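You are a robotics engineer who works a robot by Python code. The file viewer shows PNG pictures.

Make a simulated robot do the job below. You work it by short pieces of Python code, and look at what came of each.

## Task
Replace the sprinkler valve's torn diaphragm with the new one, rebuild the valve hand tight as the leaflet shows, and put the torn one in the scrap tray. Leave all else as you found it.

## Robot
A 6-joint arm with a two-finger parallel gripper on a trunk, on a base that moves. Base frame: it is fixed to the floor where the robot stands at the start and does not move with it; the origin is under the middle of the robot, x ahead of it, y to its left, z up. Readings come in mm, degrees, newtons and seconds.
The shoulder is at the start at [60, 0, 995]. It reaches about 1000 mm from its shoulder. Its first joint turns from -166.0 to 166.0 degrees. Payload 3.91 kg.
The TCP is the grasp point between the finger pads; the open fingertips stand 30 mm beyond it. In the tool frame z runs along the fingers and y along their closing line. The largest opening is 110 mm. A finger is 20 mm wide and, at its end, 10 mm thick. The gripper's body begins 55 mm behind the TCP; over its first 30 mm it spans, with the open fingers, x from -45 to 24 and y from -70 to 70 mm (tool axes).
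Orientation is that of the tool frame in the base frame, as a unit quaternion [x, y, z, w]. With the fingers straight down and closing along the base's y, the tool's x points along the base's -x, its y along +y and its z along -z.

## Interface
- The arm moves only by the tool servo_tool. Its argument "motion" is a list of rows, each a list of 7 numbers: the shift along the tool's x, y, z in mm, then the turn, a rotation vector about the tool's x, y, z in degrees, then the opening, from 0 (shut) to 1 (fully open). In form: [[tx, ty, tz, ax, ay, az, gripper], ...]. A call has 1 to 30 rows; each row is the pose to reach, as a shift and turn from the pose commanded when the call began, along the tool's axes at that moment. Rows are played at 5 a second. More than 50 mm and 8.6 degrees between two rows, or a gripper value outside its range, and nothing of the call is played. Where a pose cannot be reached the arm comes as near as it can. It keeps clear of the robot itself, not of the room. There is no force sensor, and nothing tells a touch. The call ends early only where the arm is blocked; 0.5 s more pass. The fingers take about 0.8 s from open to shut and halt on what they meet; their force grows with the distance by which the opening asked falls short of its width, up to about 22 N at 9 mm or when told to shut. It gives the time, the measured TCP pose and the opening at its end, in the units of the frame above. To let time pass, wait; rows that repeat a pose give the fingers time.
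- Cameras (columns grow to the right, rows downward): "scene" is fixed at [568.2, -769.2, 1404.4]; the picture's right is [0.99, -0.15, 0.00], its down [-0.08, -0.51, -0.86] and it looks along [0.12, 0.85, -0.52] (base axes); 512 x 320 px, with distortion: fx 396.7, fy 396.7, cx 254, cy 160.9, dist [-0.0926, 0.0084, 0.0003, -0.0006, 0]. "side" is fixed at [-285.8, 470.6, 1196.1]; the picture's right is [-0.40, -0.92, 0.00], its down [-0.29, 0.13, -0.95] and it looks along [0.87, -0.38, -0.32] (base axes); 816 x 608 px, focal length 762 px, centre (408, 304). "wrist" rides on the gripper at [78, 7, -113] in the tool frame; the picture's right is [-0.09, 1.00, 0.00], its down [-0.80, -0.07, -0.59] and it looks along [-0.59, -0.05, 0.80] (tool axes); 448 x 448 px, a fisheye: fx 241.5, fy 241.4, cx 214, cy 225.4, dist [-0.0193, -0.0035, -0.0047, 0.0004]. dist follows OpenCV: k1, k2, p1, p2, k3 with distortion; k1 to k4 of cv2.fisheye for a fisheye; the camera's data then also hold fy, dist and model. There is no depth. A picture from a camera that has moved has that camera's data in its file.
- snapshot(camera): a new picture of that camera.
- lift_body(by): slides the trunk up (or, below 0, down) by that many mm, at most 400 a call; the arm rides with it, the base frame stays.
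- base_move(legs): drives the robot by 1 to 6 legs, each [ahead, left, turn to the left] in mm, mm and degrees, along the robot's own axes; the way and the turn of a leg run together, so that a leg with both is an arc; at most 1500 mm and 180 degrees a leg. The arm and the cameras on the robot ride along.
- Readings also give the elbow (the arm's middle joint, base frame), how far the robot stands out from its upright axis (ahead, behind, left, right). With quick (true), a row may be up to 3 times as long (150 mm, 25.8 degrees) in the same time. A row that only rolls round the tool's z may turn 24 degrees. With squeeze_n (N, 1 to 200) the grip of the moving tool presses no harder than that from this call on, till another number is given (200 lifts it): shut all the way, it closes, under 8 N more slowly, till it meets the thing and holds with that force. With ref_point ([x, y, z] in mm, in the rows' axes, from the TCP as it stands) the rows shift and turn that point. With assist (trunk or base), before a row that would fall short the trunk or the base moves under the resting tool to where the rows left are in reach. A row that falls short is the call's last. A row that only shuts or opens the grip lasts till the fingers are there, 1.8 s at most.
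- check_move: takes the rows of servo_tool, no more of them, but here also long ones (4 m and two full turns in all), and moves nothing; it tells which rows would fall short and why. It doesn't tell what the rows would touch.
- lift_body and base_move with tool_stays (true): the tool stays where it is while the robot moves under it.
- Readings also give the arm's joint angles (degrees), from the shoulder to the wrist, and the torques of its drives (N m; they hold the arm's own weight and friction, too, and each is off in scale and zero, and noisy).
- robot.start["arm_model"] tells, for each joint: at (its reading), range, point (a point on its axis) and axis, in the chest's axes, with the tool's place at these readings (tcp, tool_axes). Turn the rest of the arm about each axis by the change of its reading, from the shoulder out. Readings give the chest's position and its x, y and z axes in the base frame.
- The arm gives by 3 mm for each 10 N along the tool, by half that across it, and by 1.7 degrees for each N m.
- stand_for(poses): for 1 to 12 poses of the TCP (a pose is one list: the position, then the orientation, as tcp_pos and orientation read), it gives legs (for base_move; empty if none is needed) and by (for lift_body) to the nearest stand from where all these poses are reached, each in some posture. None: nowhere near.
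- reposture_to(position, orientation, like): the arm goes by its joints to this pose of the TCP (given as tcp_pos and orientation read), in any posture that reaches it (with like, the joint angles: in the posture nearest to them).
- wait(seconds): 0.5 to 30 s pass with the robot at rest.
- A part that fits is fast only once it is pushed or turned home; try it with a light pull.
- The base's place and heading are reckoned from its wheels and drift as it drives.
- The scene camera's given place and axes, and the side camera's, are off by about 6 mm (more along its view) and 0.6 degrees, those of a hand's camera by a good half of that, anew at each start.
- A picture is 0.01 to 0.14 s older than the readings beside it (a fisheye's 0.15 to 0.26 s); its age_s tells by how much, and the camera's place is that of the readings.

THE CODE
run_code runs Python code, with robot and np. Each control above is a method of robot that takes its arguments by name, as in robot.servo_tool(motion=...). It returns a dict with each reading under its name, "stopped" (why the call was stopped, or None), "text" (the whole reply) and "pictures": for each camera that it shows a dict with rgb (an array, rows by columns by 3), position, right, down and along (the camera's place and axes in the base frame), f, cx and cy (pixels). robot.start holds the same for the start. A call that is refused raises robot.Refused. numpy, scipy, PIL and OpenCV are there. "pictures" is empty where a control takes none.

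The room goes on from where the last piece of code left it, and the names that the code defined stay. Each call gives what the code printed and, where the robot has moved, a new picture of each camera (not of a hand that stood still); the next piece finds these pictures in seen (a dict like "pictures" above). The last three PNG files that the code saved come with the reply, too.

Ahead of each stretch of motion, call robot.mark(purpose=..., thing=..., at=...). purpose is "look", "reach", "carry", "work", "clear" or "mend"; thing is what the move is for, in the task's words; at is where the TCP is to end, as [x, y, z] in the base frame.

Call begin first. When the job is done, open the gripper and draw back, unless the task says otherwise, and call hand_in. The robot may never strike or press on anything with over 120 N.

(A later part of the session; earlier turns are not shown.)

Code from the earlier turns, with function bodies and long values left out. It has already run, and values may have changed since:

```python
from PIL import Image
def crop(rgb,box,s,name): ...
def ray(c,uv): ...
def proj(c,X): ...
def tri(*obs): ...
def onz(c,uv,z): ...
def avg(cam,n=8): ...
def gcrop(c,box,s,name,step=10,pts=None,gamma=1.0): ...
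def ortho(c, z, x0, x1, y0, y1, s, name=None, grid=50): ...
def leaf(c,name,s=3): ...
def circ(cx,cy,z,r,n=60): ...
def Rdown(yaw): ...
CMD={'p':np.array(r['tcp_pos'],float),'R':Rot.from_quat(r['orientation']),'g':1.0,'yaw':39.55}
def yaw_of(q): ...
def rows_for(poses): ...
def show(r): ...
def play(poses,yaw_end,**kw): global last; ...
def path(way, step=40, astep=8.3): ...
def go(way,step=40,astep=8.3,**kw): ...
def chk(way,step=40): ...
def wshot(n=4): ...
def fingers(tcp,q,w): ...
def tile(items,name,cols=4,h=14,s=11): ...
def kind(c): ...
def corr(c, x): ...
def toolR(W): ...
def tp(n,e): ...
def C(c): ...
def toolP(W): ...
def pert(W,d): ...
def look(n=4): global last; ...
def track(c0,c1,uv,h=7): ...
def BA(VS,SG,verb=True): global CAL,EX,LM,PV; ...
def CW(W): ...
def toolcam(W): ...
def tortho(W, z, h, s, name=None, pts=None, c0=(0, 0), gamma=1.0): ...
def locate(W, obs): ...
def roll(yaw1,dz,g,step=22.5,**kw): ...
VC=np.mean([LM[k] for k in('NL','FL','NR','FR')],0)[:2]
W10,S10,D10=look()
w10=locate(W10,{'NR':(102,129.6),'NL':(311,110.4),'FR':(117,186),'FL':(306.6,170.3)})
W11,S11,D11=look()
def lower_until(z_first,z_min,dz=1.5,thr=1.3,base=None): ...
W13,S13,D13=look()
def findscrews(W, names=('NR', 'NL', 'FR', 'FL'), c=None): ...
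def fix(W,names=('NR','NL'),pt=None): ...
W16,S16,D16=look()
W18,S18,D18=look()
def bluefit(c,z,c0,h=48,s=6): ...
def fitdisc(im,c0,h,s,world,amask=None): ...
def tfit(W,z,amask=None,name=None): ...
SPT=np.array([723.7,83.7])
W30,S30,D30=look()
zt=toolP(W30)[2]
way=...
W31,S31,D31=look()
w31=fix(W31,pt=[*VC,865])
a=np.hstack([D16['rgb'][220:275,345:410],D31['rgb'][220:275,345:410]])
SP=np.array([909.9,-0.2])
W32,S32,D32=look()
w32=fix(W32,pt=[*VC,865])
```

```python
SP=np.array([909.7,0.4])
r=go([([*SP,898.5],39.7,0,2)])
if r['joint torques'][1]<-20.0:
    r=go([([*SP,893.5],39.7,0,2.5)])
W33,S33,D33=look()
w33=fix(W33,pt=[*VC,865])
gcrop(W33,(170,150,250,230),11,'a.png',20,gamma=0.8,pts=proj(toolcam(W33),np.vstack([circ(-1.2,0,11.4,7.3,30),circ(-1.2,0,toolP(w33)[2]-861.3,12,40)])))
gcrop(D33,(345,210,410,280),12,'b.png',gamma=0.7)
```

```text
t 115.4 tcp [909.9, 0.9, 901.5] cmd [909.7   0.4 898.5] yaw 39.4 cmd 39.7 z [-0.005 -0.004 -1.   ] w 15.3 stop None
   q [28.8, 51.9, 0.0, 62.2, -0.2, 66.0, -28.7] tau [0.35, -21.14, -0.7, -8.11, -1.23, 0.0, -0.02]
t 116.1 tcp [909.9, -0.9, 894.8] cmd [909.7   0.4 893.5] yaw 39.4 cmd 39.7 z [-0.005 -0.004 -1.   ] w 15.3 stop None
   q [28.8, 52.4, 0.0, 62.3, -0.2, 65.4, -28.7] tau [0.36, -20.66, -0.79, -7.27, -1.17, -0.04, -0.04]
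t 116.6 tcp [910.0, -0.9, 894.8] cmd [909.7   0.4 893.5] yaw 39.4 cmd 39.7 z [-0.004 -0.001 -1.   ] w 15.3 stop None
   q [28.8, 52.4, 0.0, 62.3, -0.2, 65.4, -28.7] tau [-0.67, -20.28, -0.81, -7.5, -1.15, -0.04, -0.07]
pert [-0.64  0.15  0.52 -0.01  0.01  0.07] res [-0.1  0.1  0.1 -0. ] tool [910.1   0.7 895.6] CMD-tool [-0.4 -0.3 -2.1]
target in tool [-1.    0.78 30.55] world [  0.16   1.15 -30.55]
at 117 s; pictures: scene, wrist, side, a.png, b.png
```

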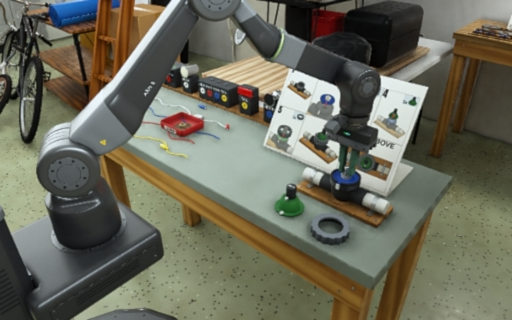

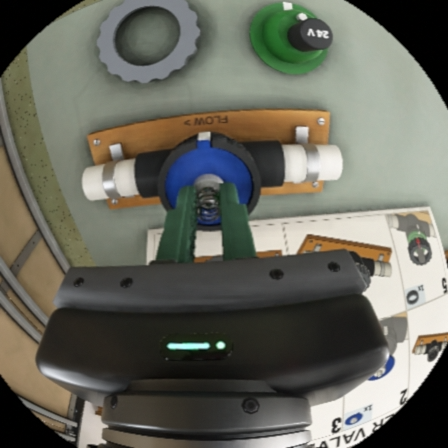

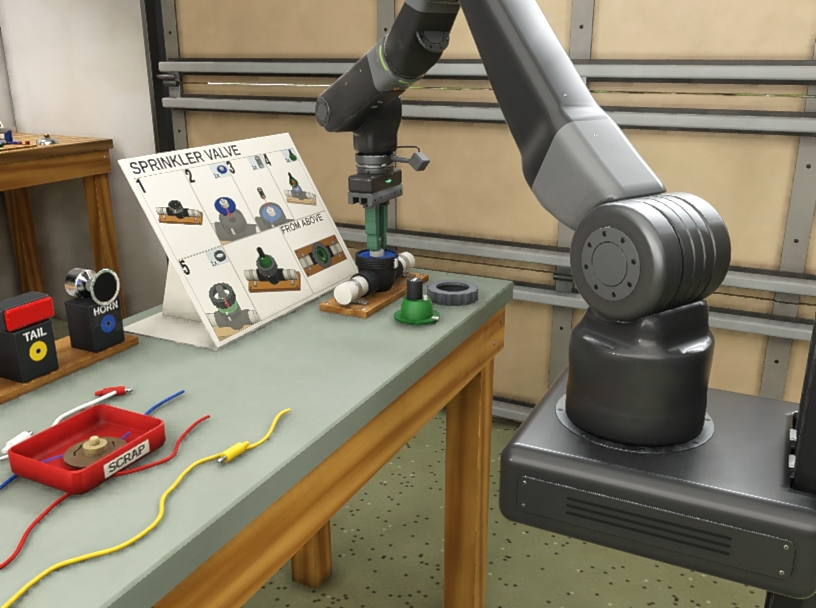

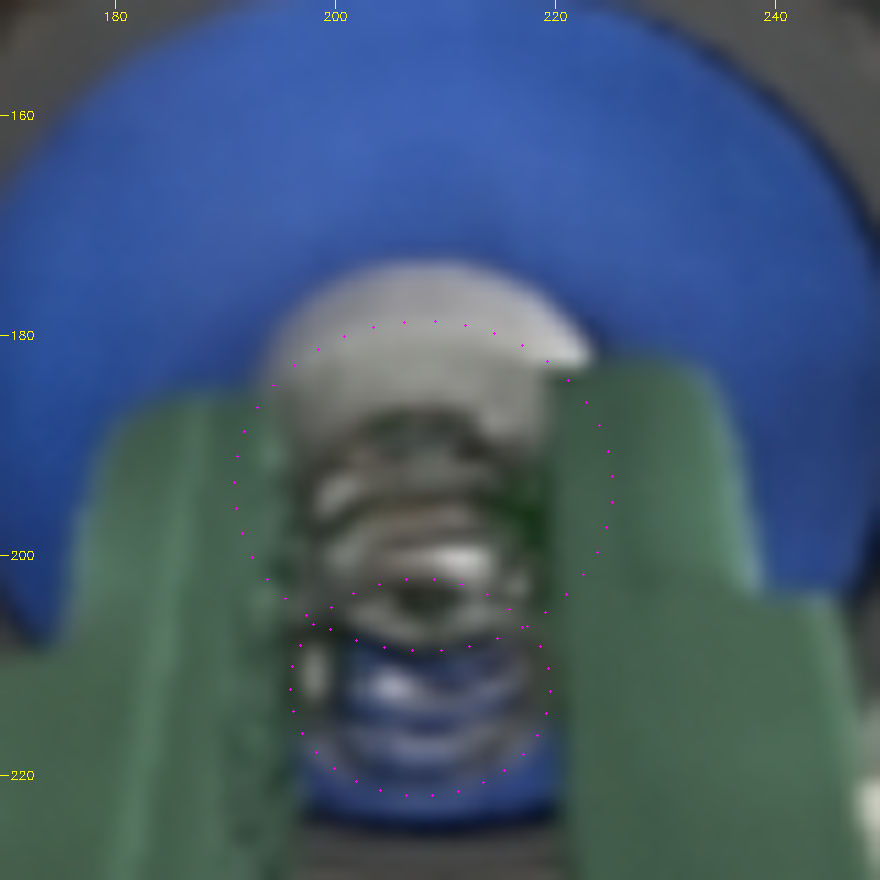

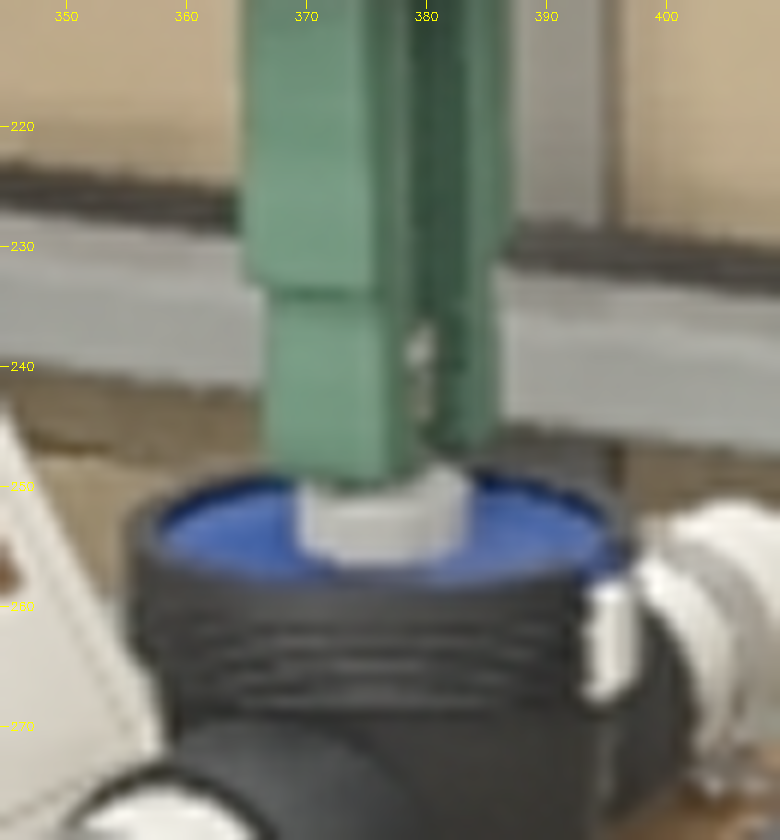

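```python
r=go([([*SP,892.2],39.7,0,2)])
robot.mark(purpose="clear",thing="spring",at=[*SP,928])
p=np.array([*SP,893.2])
play([(p,Rdown(39.7),0.19),(p,Rdown(39.7),0.3),(p+[0,0,14],Rdown(39.7),0.32),(p+[0,0,35],Rdown(39.7),0.34)],39.7)
BN=np.array([768.,-5.])
robot.mark(purpose="reach",thing="valve's bonnet",at=[*BN,843])
r=go([([875,-1,930],39.7,0.36),([830,-3,922],39.7,0.38,47),([790,-4.3,905],39.7,0.4,45),([772,-4.9,890],39.7,0.4),([*BN,878],39.7,0.4)])
W34,S34,D34=look()
zt=toolP(W34)[2];print(toolP(W34))
tortho(W34,zt-843.4,45,10,'a.png',circ(0,0,0,12.5));
a=np.hstack([S13['rgb'][155:200,322:368],S34['rgb'][155:200,322:368]])
gcrop(a,(0,0,92,45),13,'b.png',gamma=0.7)
```

```text
t 117.0 tcp [910.0, -0.9, 894.8] cmd [909.7   0.4 892.2] yaw 39.4 cmd 39.7 z [-0.003 -0.003 -1.   ] w 15.3 stop None
   q [28.8, 52.4, 0.0, 62.3, -0.2, 65.4, -28.7] tau [-0.44, -18.09, -0.84, -6.79, -0.95, -0.44, -0.06]
t 119.1 tcp [909.9, -0.1, 930.9] cmd [909.7   0.4 928.2] yaw 39.4 cmd 39.7 z [-0.004  0.001 -1.   ] w 37.0 stop None
   q [28.9, 49.9, 0.0, 60.7, 0.1, 69.5, -28.9] tau [0.05, -20.76, -0.59, -7.65, -1.25, -0.06, -0.06]
t 120.5 tcp [768.9, -1.6, 879.2] cmd [768.  -5. 878.] yaw 39.4 cmd 39.7 z [ 0.004  0.001 -1.   ] w 44.3 stop None
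   q [26.0, 39.4, 0.0, 91.6, -0.1, 48.7, -25.9] tau [0.02, -16.11, -1.04, -5.82, -0.99, 0.16, -0.09]
t 121.0 tcp [769.0, -1.7, 879.6] cmd [768.  -5. 878.] yaw 39.4 cmd 39.7 z [ 0.004  0.001 -1.   ] w 44.3 stop None
   q [26.0, 39.4, 0.0, 91.6, -0.1, 48.8, -25.9] tau [-0.1, -15.93, -0.78, -5.97, -1.08, 0.15, -0.08]
[769.37365136  -1.20390658 879.00084076]
at 121 s; pictures: scene, wrist, side, a.png, b.png
```

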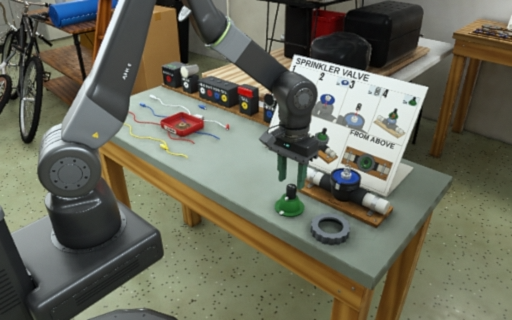

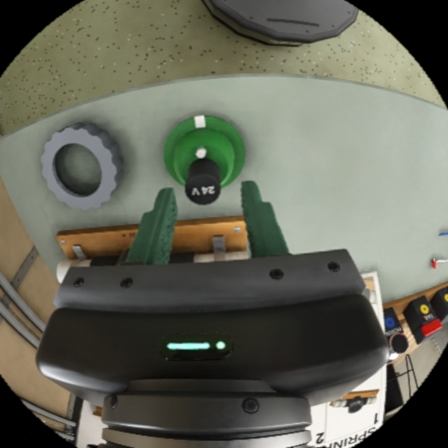

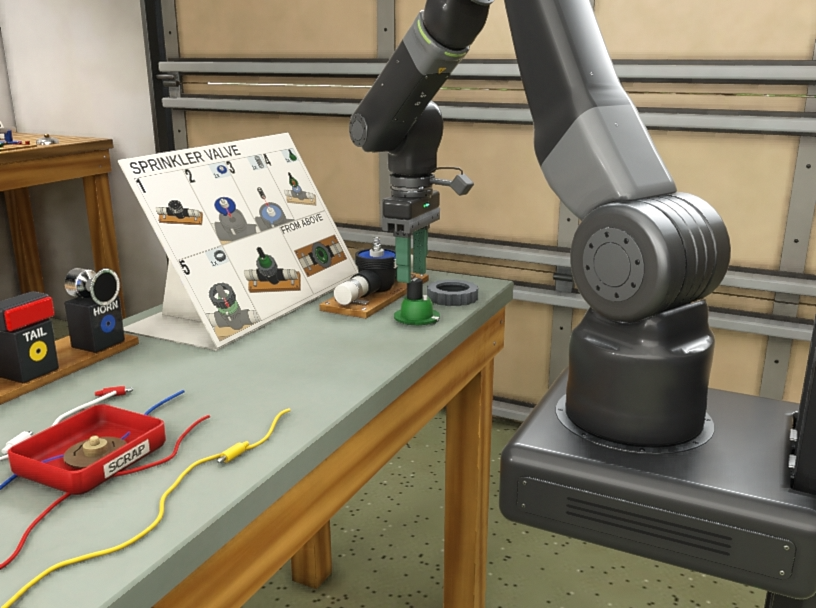

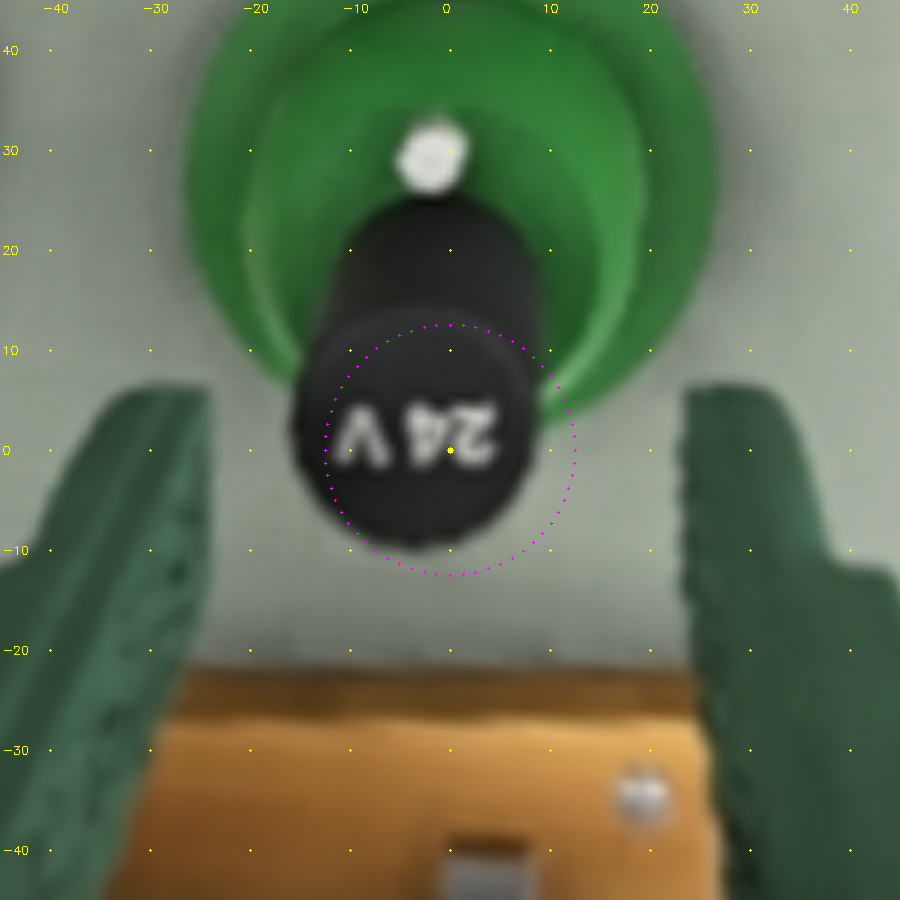

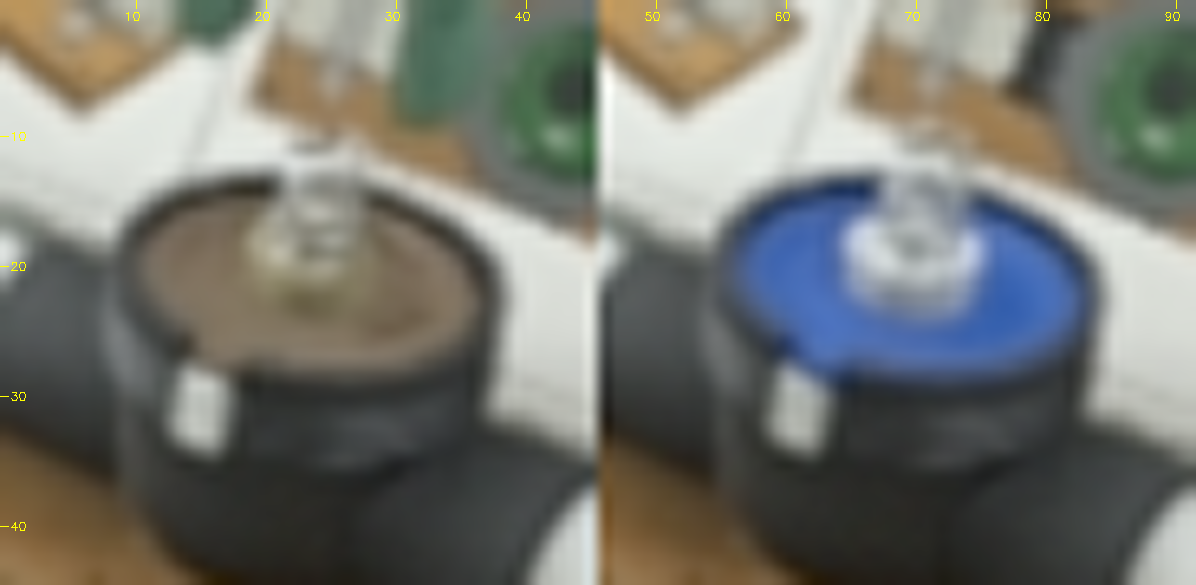

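```python
BN=np.array([769.2,-8.0])
r=go([([*BN,860],39.7,0.38,18),([*BN,843.5],39.7,0.34,8.3)])
W35,S35,D35=look()
zt=toolP(W35)[2];print(toolP(W35))
a=np.hstack([tortho(W10,1.8,60,5,None,circ(0,0,0,12.5)),tortho(W35,1.8,60,5,None,circ(0,0,0,12.5))]);Image.fromarray(a).save('a.png')
a=np.hstack([D13['rgb'][225:275,345:410],D34['rgb'][225:275,345:410]])
gcrop(a,(0,0,130,50),10,'b.png',gamma=0.7)
```

```text
t 122.4 tcp [769.4, -6.9, 845.1] cmd [769.2  -8.  843.5] yaw 39.4 cmd 39.7 z [-0.001  0.002 -1.   ] w 37.5 stop None
   q [26.5, 43.2, 0.0, 92.3, 0.0, 44.5, -26.5] tau [0.19, -16.69, -0.91, -4.48, -0.98, 0.07, -0.08]
t 122.9 tcp [769.3, -7.0, 845.1] cmd [769.2  -8.  843.5] yaw 39.4 cmd 39.7 z [-0.003  0.001 -1.   ] w 37.4 stop None
   q [26.5, 43.2, 0.0, 92.3, 0.1, 44.5, -26.5] tau [0.2, -16.34, -1.09, -5.09, -0.99, 0.19, -0.06]
[769.84222513  -6.11866474 845.76780879]
at 123 s; pictures: scene, wrist, side, a.png, b.png
```

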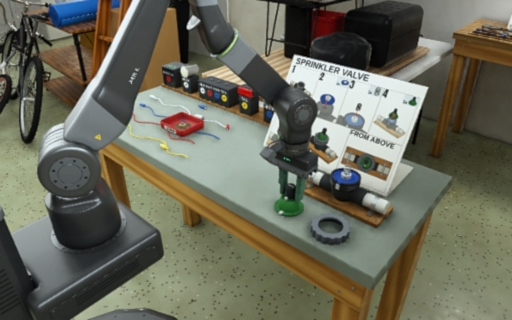

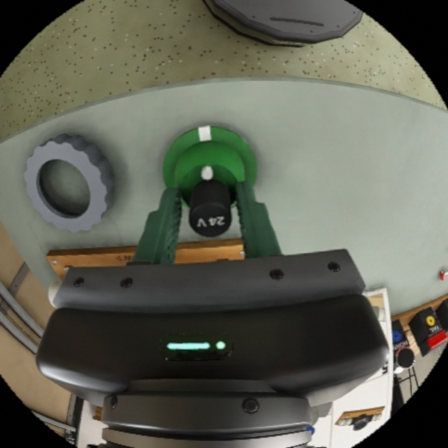

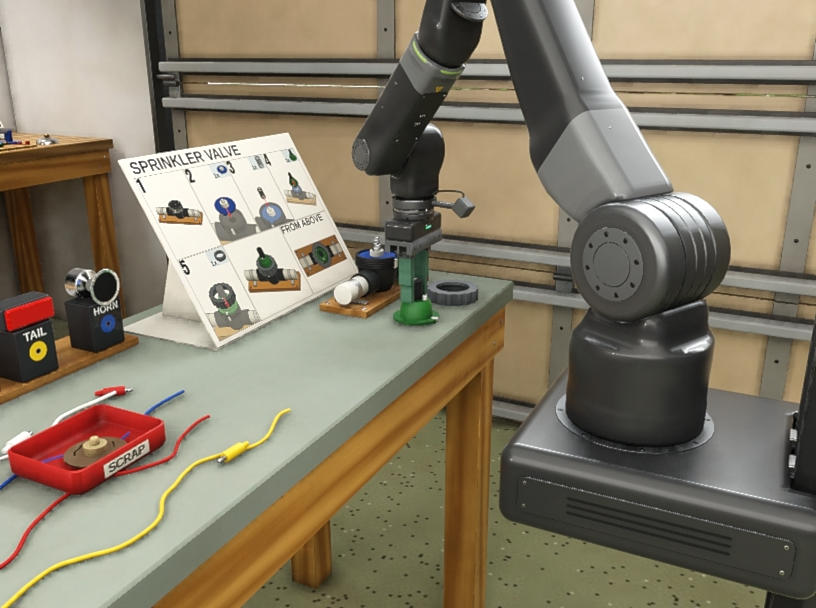

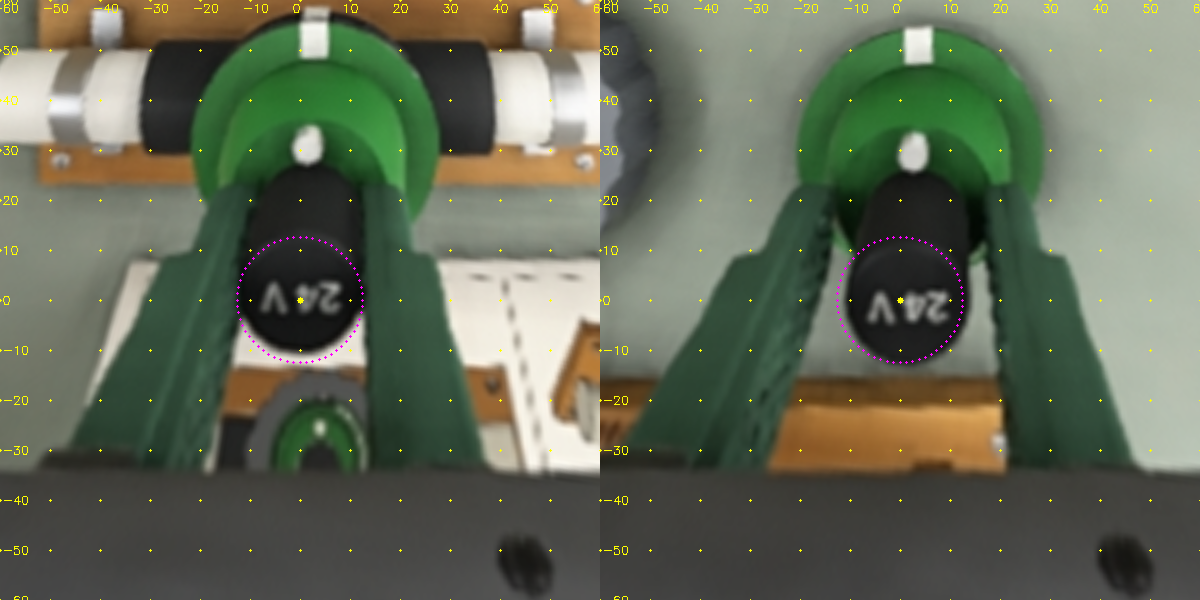

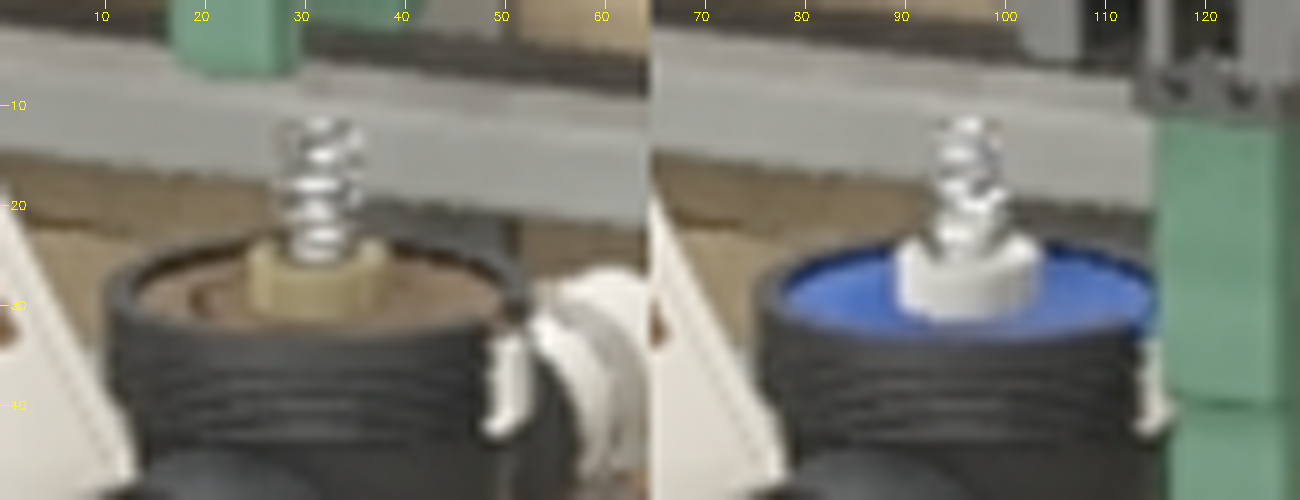

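```python
BN=np.array([768.6,-7.2])
p=np.array([*BN,843.5])
r=play([(p,Rdown(39.7),0.3),(p,Rdown(39.7),0.0)],39.7,squeeze_n=200)
SOL=np.array([912.8,2.5])
robot.mark(purpose="carry",thing="valve's bonnet",at=[*SOL,917])
way=[([*BN,860],39.7,0,17),([772,-7,900],39.7,0,45),([788,-6,940],39.7,0,45),([820,-3.5,968],39.7,0,45),([862,-1,975],39.7,0,45),([895,1.5,972],39.7,0),([908,2.2,967],39.7,0),([*SOL,958],39.7,0)]
r=go(way)
W36,S36,D36=look()
w36=fix(W36,('NR','NL','FR','FL'),pt=[*VC,856])
print('ref axis in tool',toolR(w10).inv().apply([*VC,856]-toolP(w10)),yaw_of(toolR(w10).as_quat()),yaw_of(toolR(w36).as_quat()))
a=np.hstack([tortho(W11,60.8,55,5.5,None,circ(5,0,0,37.5)),tortho(W36,60.8,55,5.5,None,circ(5,0,0,37.5))]);Image.fromarray(a).save('a.png')
gcrop(D36,(335,180,420,280),10,'b.png',gamma=0.7)
for uv in [(202.4,131.5),(204.2,170.2),(207.5,219)]: print(uv,np.array(track(W11,W36,uv,8))-uv,np.array(track(W10,W11,uv,8))-uv)
```

```text
t 123.8 tcp [768.9, -6.4, 845.5] cmd [768.6  -7.2 843.5] yaw 39.4 cmd 39.7 z [-0.002 -0.001 -1.   ] w 25.3 stop None
   q [26.5, 43.1, 0.0, 92.4, 0.0, 44.5, -26.4] tau [0.35, -16.37, -0.47, -4.98, -1.09, -0.07, -0.07]
t 125.8 tcp [912.6, 4.2, 959.3] cmd [912.8   2.5 958. ] yaw 39.4 cmd 39.7 z [-0.002 -0.001 -1.   ] w 25.3 stop None
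   q [28.6, 48.4, 0.0, 58.3, 0.1, 73.3, -28.6] tau [-0.31, -22.42, -1.02, -8.25, -1.44, -0.03, -0.07]
t 126.3 tcp [912.3, 4.2, 959.6] cmd [912.8   2.5 958. ] yaw 39.4 cmd 39.7 z [-0.002 -0.001 -1.   ] w 25.3 stop None
   q [28.6, 48.4, 0.0, 58.3, 0.1, 73.3, -28.6] tau [-0.12, -21.33, -1.05, -8.57, -1.45, 0.07, -0.04]
pert [-0.77  0.53 -0.11  0.   -0.01 -0.  ] res [ 0.1 -0.2  0.1 -0.1 -0.   0.2 -0.2 -0. ] tool [912.6   4.1 960.5] CMD-tool [ 0.2 -1.6 -2.5]
target in tool [  3.17  -0.61 104.51] world [  -2.28   -2.34 -104.51]
ref axis in tool [ 5.28661847 -0.70458395 62.79752942] 39.8627137448321 39.45374483307241
(202.4, 131.5) [0.15 2.88] [-0.02  0.12]
(204.2, 170.2) [0.33 3.26] [-0.14 -0.05]
(207.5, 219) [-0.09 81.69] [17.43 18.12]
at 126 s; pictures: scene, wrist, side, a.png, b.png
```

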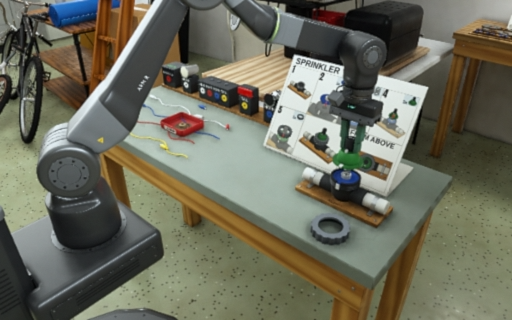

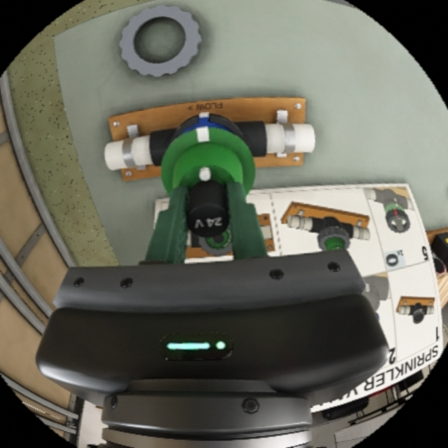

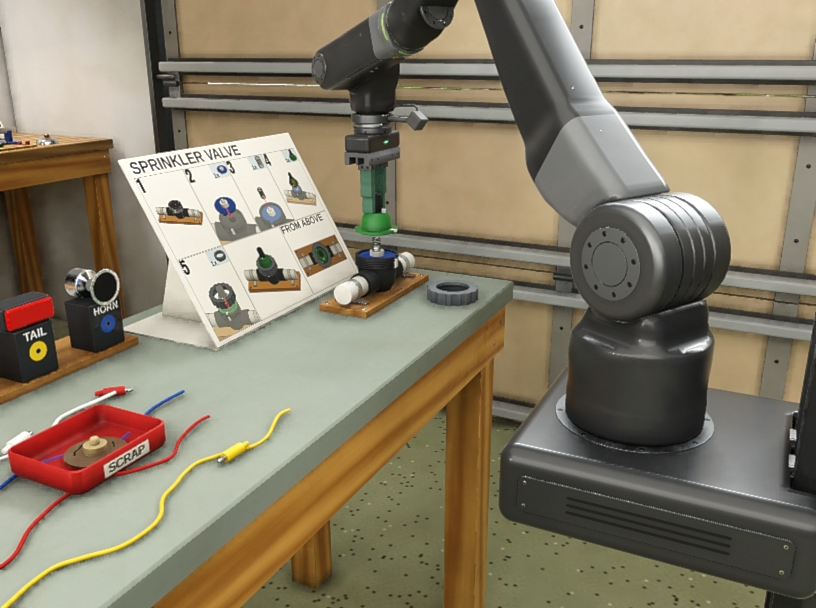

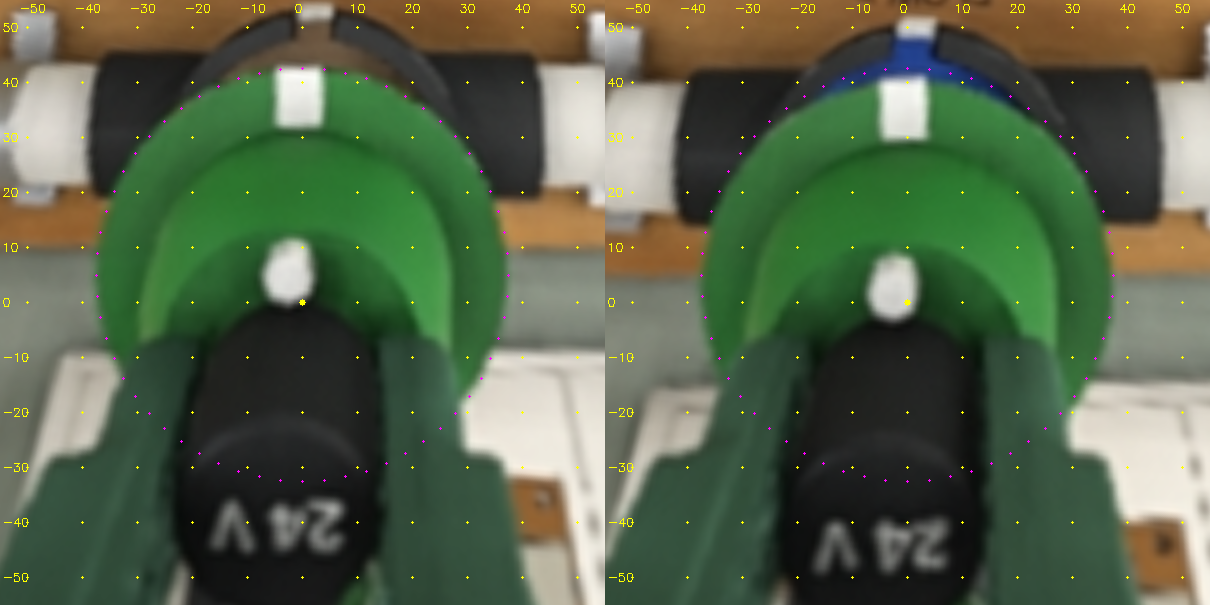

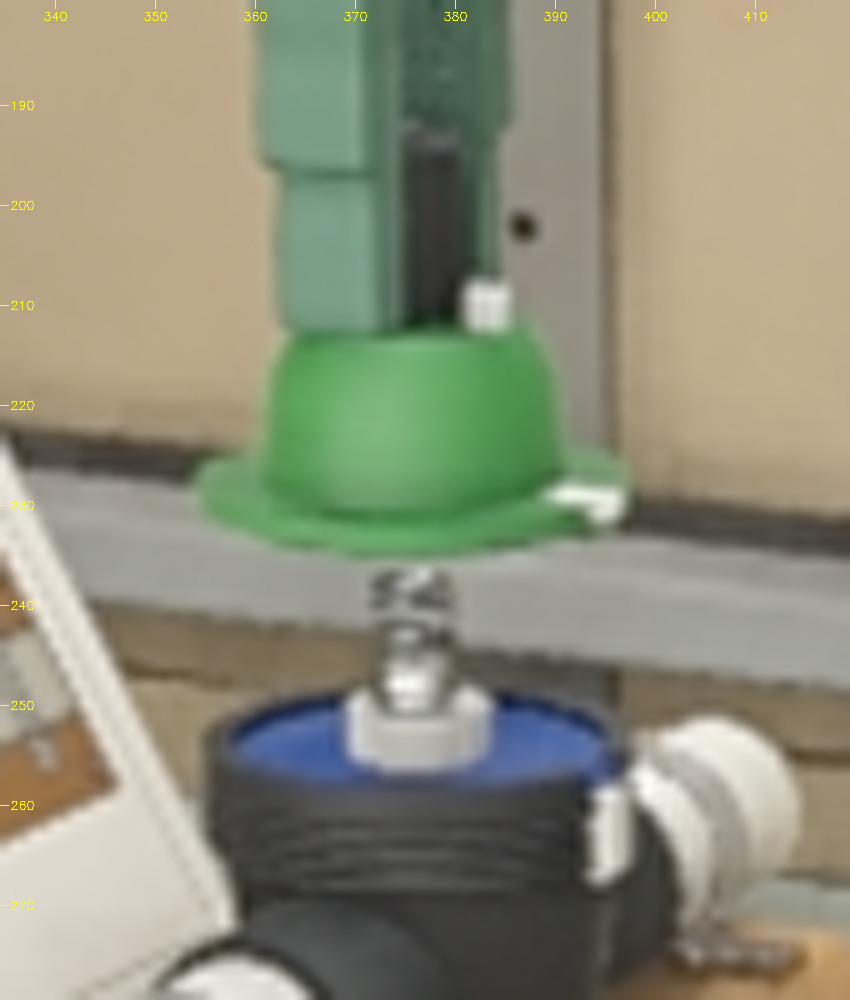

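```python
SOL=np.array([912.9,2.0])
r=go([([*SOL,940],39.9,0,9),([*SOL,923],39.9,0,5.7)])
W37,S37,D37=look()
w37=fix(W37,('NR','NL','FR','FL'),pt=[*VC,856]);print(yaw_of(toolR(w37).as_quat()))
gcrop(W37,(150,105,270,225),8,'a.png',20,gamma=0.7)
gcrop(D37,(345,210,410,280),12,'b.png',gamma=0.7)
```

```text
t 127.8 tcp [911.1, 3.6, 923.7] cmd [912.9   2.  923. ] yaw 40.0 cmd 39.9 z [ 0.003 -0.001 -1.   ] w 25.3 stop None
   q [28.7, 50.3, 0.0, 61.0, -0.1, 68.5, -29.1] tau [-0.24, -21.94, -0.79, -7.89, -1.37, 0.02, -0.06]
t 128.3 tcp [911.0, 3.7, 924.2] cmd [912.9   2.  923. ] yaw 40.0 cmd 39.9 z [ 0.003 -0.001 -1.   ] w 25.3 stop None
   q [28.6, 50.3, 0.0, 61.0, -0.1, 68.5, -29.1] tau [-0.28, -21.49, -0.94, -8.78, -1.38, 0.08, -0.02]
pert [ 0.13  0.12 -0.59  0.01 -0.02  0.06] res [ 0.2 -0.1 -0.  -0.2  0.   0.2 -0.2  0.2] tool [911.5   2.7 925.8] CMD-tool [ 1.4 -0.7 -2.8]
target in tool [ 1.64  0.22 69.75] world [ -1.22  -0.88 -69.75]
39.97128009669198
at 128 s; pictures: scene, wrist, side, a.png, b.png
```

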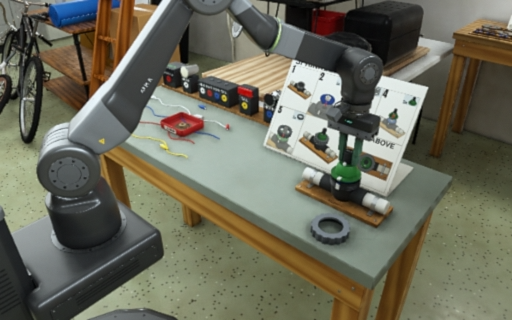

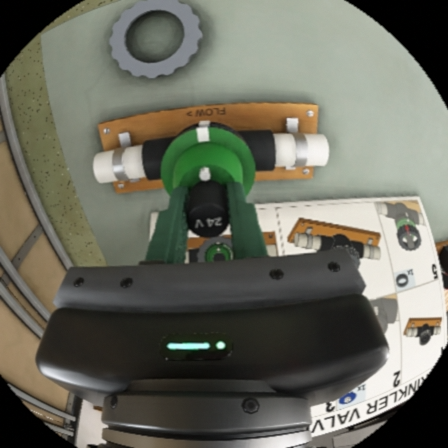

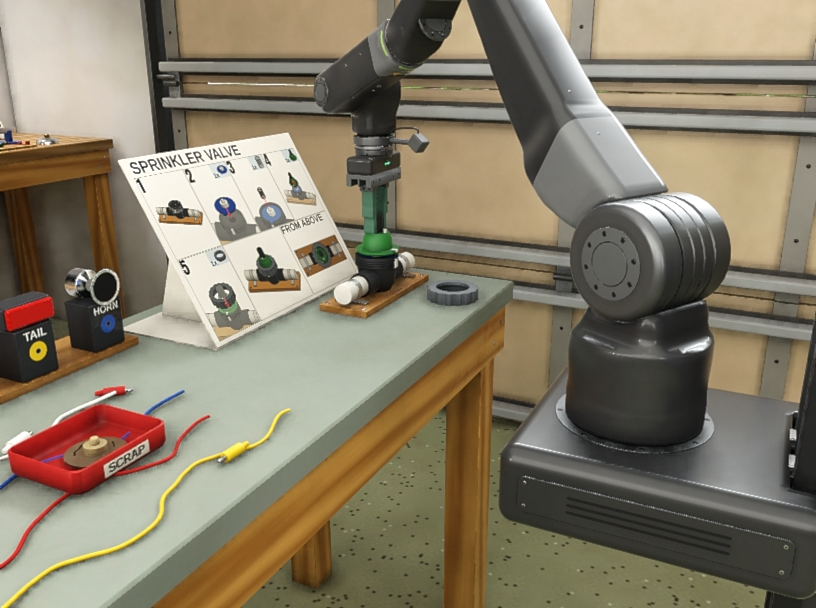

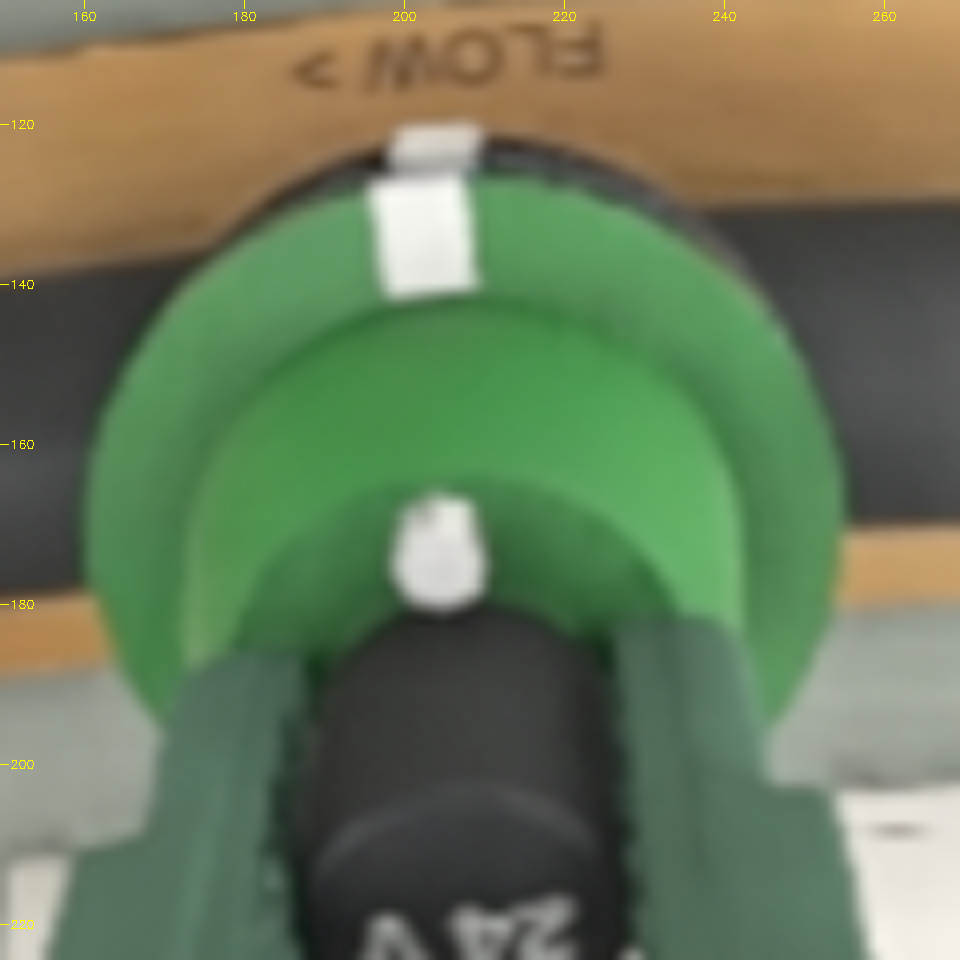

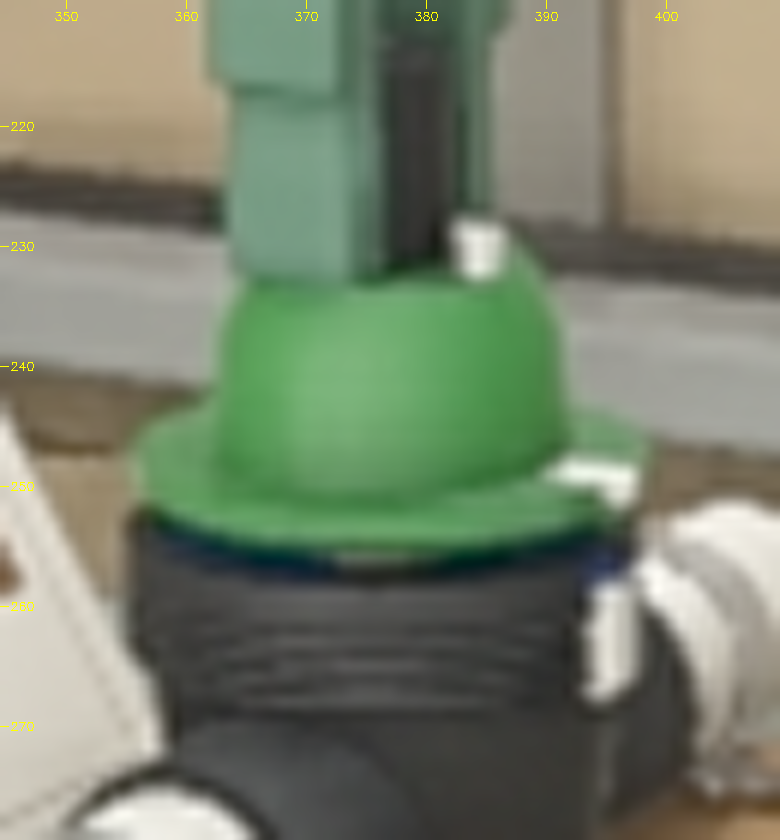

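```python
SOL=np.array([913.4,3.2])
r=go([([*SOL,920],39.7,0,1.5)])
W38,S38,D38=look()
w38=fix(W38,('NR','NL','FR','FL'),pt=[*VC,856]);print(yaw_of(toolR(w38).as_quat()))
gcrop(W38,(150,105,270,225),8,'a.png',20,gamma=0.7)
gcrop(D38,(345,210,410,280),12,'b.png',gamma=0.7)
```

```text
t 129.4 tcp [912.5, 4.0, 921.9] cmd [913.4   3.2 920. ] yaw 40.0 cmd 39.7 z [ 0.003 -0.001 -1.   ] w 25.3 stop None
   q [28.5, 50.7, 0.0, 60.8, -0.1, 68.3, -28.9] tau [-0.29, -21.42, -0.84, -8.42, -1.37, 0.08, -0.08]
t 129.9 tcp [912.5, 4.0, 921.8] cmd [913.4   3.2 920. ] yaw 40.0 cmd 39.7 z [ 0.003 -0.001 -1.   ] w 25.3 stop None
   q [28.5, 50.7, 0.0, 60.8, -0.1, 68.3, -28.9] tau [-0.06, -21.76, -0.59, -8.29, -1.4, 0.02, -0.06]
pert [-0.62 -0.12 -0.18  0.01 -0.03  0.04] res [ 0.2 -0.3 -0.1 -0.2 -0.   0.4 -0.1  0.1] tool [912.8   4.6 922.5] CMD-tool [ 0.6 -1.4 -2.5]
target in tool [ 3.82 -0.3  66.44] world [ -2.51  -2.75 -66.45]
39.96295591691607
at 130 s; pictures: scene, wrist, side, a.png, b.png
```

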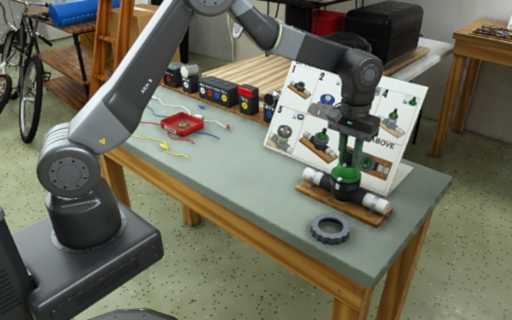

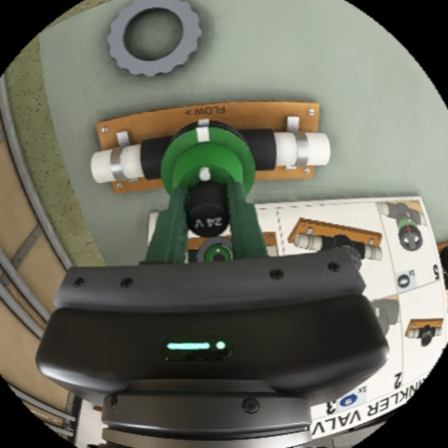

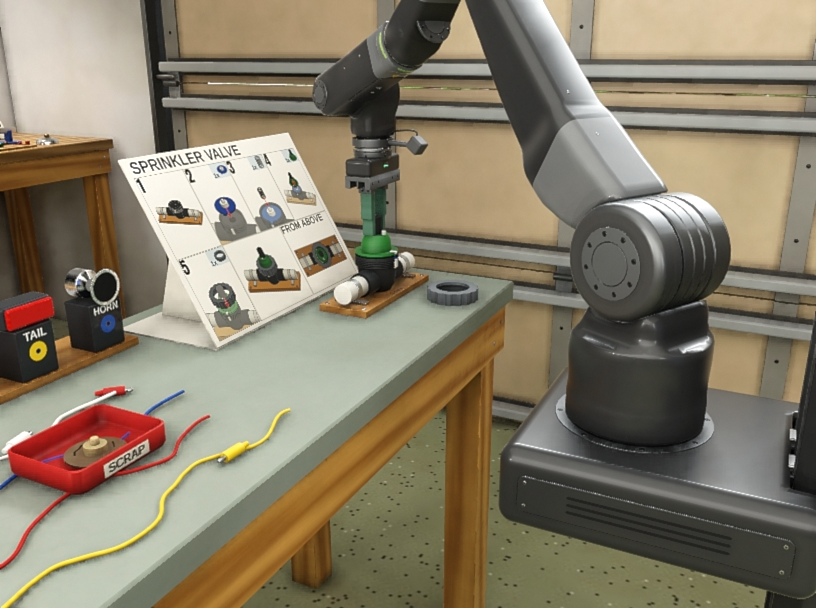

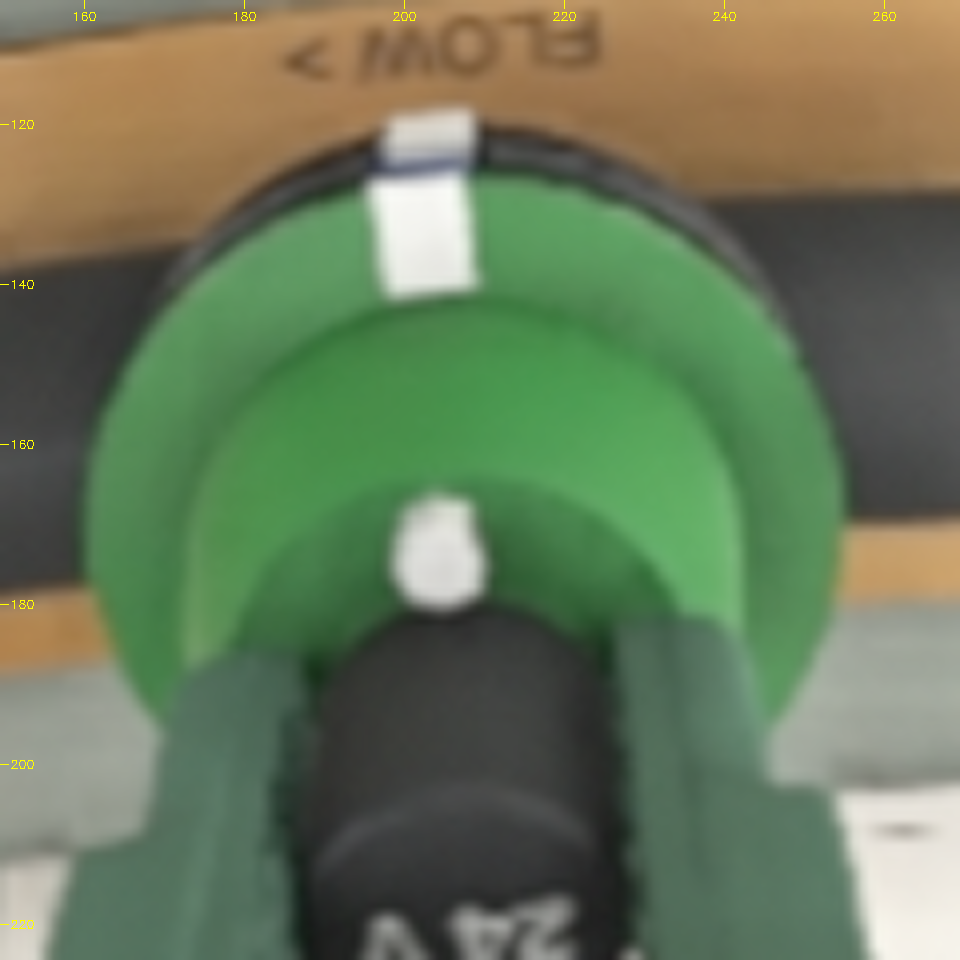

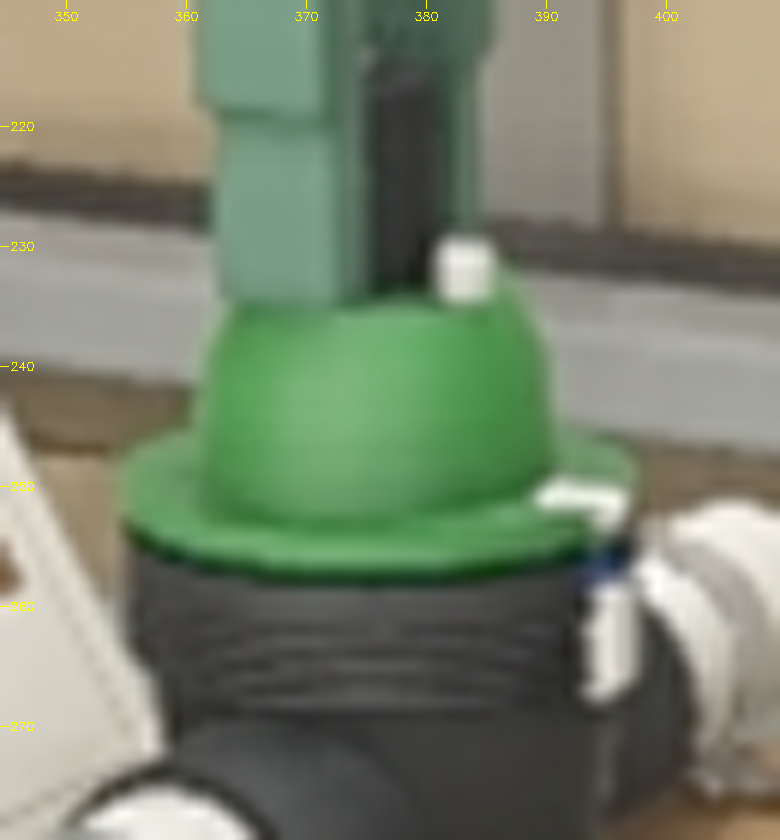

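```python
SOL=np.array([913.1,2.8])
r=go([([*SOL,915],39.4,0,1.7)])
W39,S39,D39=look()
w39=fix(W39,('NR','NL','FR','FL'),pt=[*VC,856]);print(yaw_of(toolR(w39).as_quat()))
a=np.hstack([W10['rgb'][105:200,150:270],W39['rgb'][105:200,150:270]])
gcrop(a,(0,0,240,95),5.5,'a.png',20,gamma=0.7)
a=np.hstack([D10['rgb'][220:275,345:410],D39['rgb'][220:275,345:410]])
gcrop(a,(0,0,130,55),10,'b.png',gamma=0.7)
```

```text
t 130.6 tcp [912.5, 3.3, 918.8] cmd [913.1   2.8 915. ] yaw 39.4 cmd 39.4 z [ 0.003 -0.003 -1.   ] w 25.3 stop None
   q [28.5, 51.0, 0.0, 60.9, -0.1, 68.0, -28.4] tau [-0.99, -20.77, -0.83, -8.13, -1.13, 0.18, -0.06]
t 131.1 tcp [912.5, 3.4, 918.8] cmd [913.1   2.8 915. ] yaw 39.4 cmd 39.4 z [ 0.003 -0.003 -1.   ] w 25.3 stop None
   q [28.5, 51.0, 0.0, 60.9, -0.1, 68.0, -28.4] tau [-0.25, -20.28, -0.47, -7.69, -1.0, 0.26, -0.07]
pert [ 0.22  0.85  0.18  0.   -0.04  0.12] res [ 0.1 -0.3  0.  -0.2  0.1  0.5 -0.2  0.1] tool [912.7   4.6 918.6] CMD-tool [ 0.4 -1.8 -3.6]
target in tool [ 3.68 -0.53 62.57] world [ -2.43  -2.8  -62.57]
39.492384348224796
at 131 s; pictures: scene, wrist, side, a.png, b.png
```

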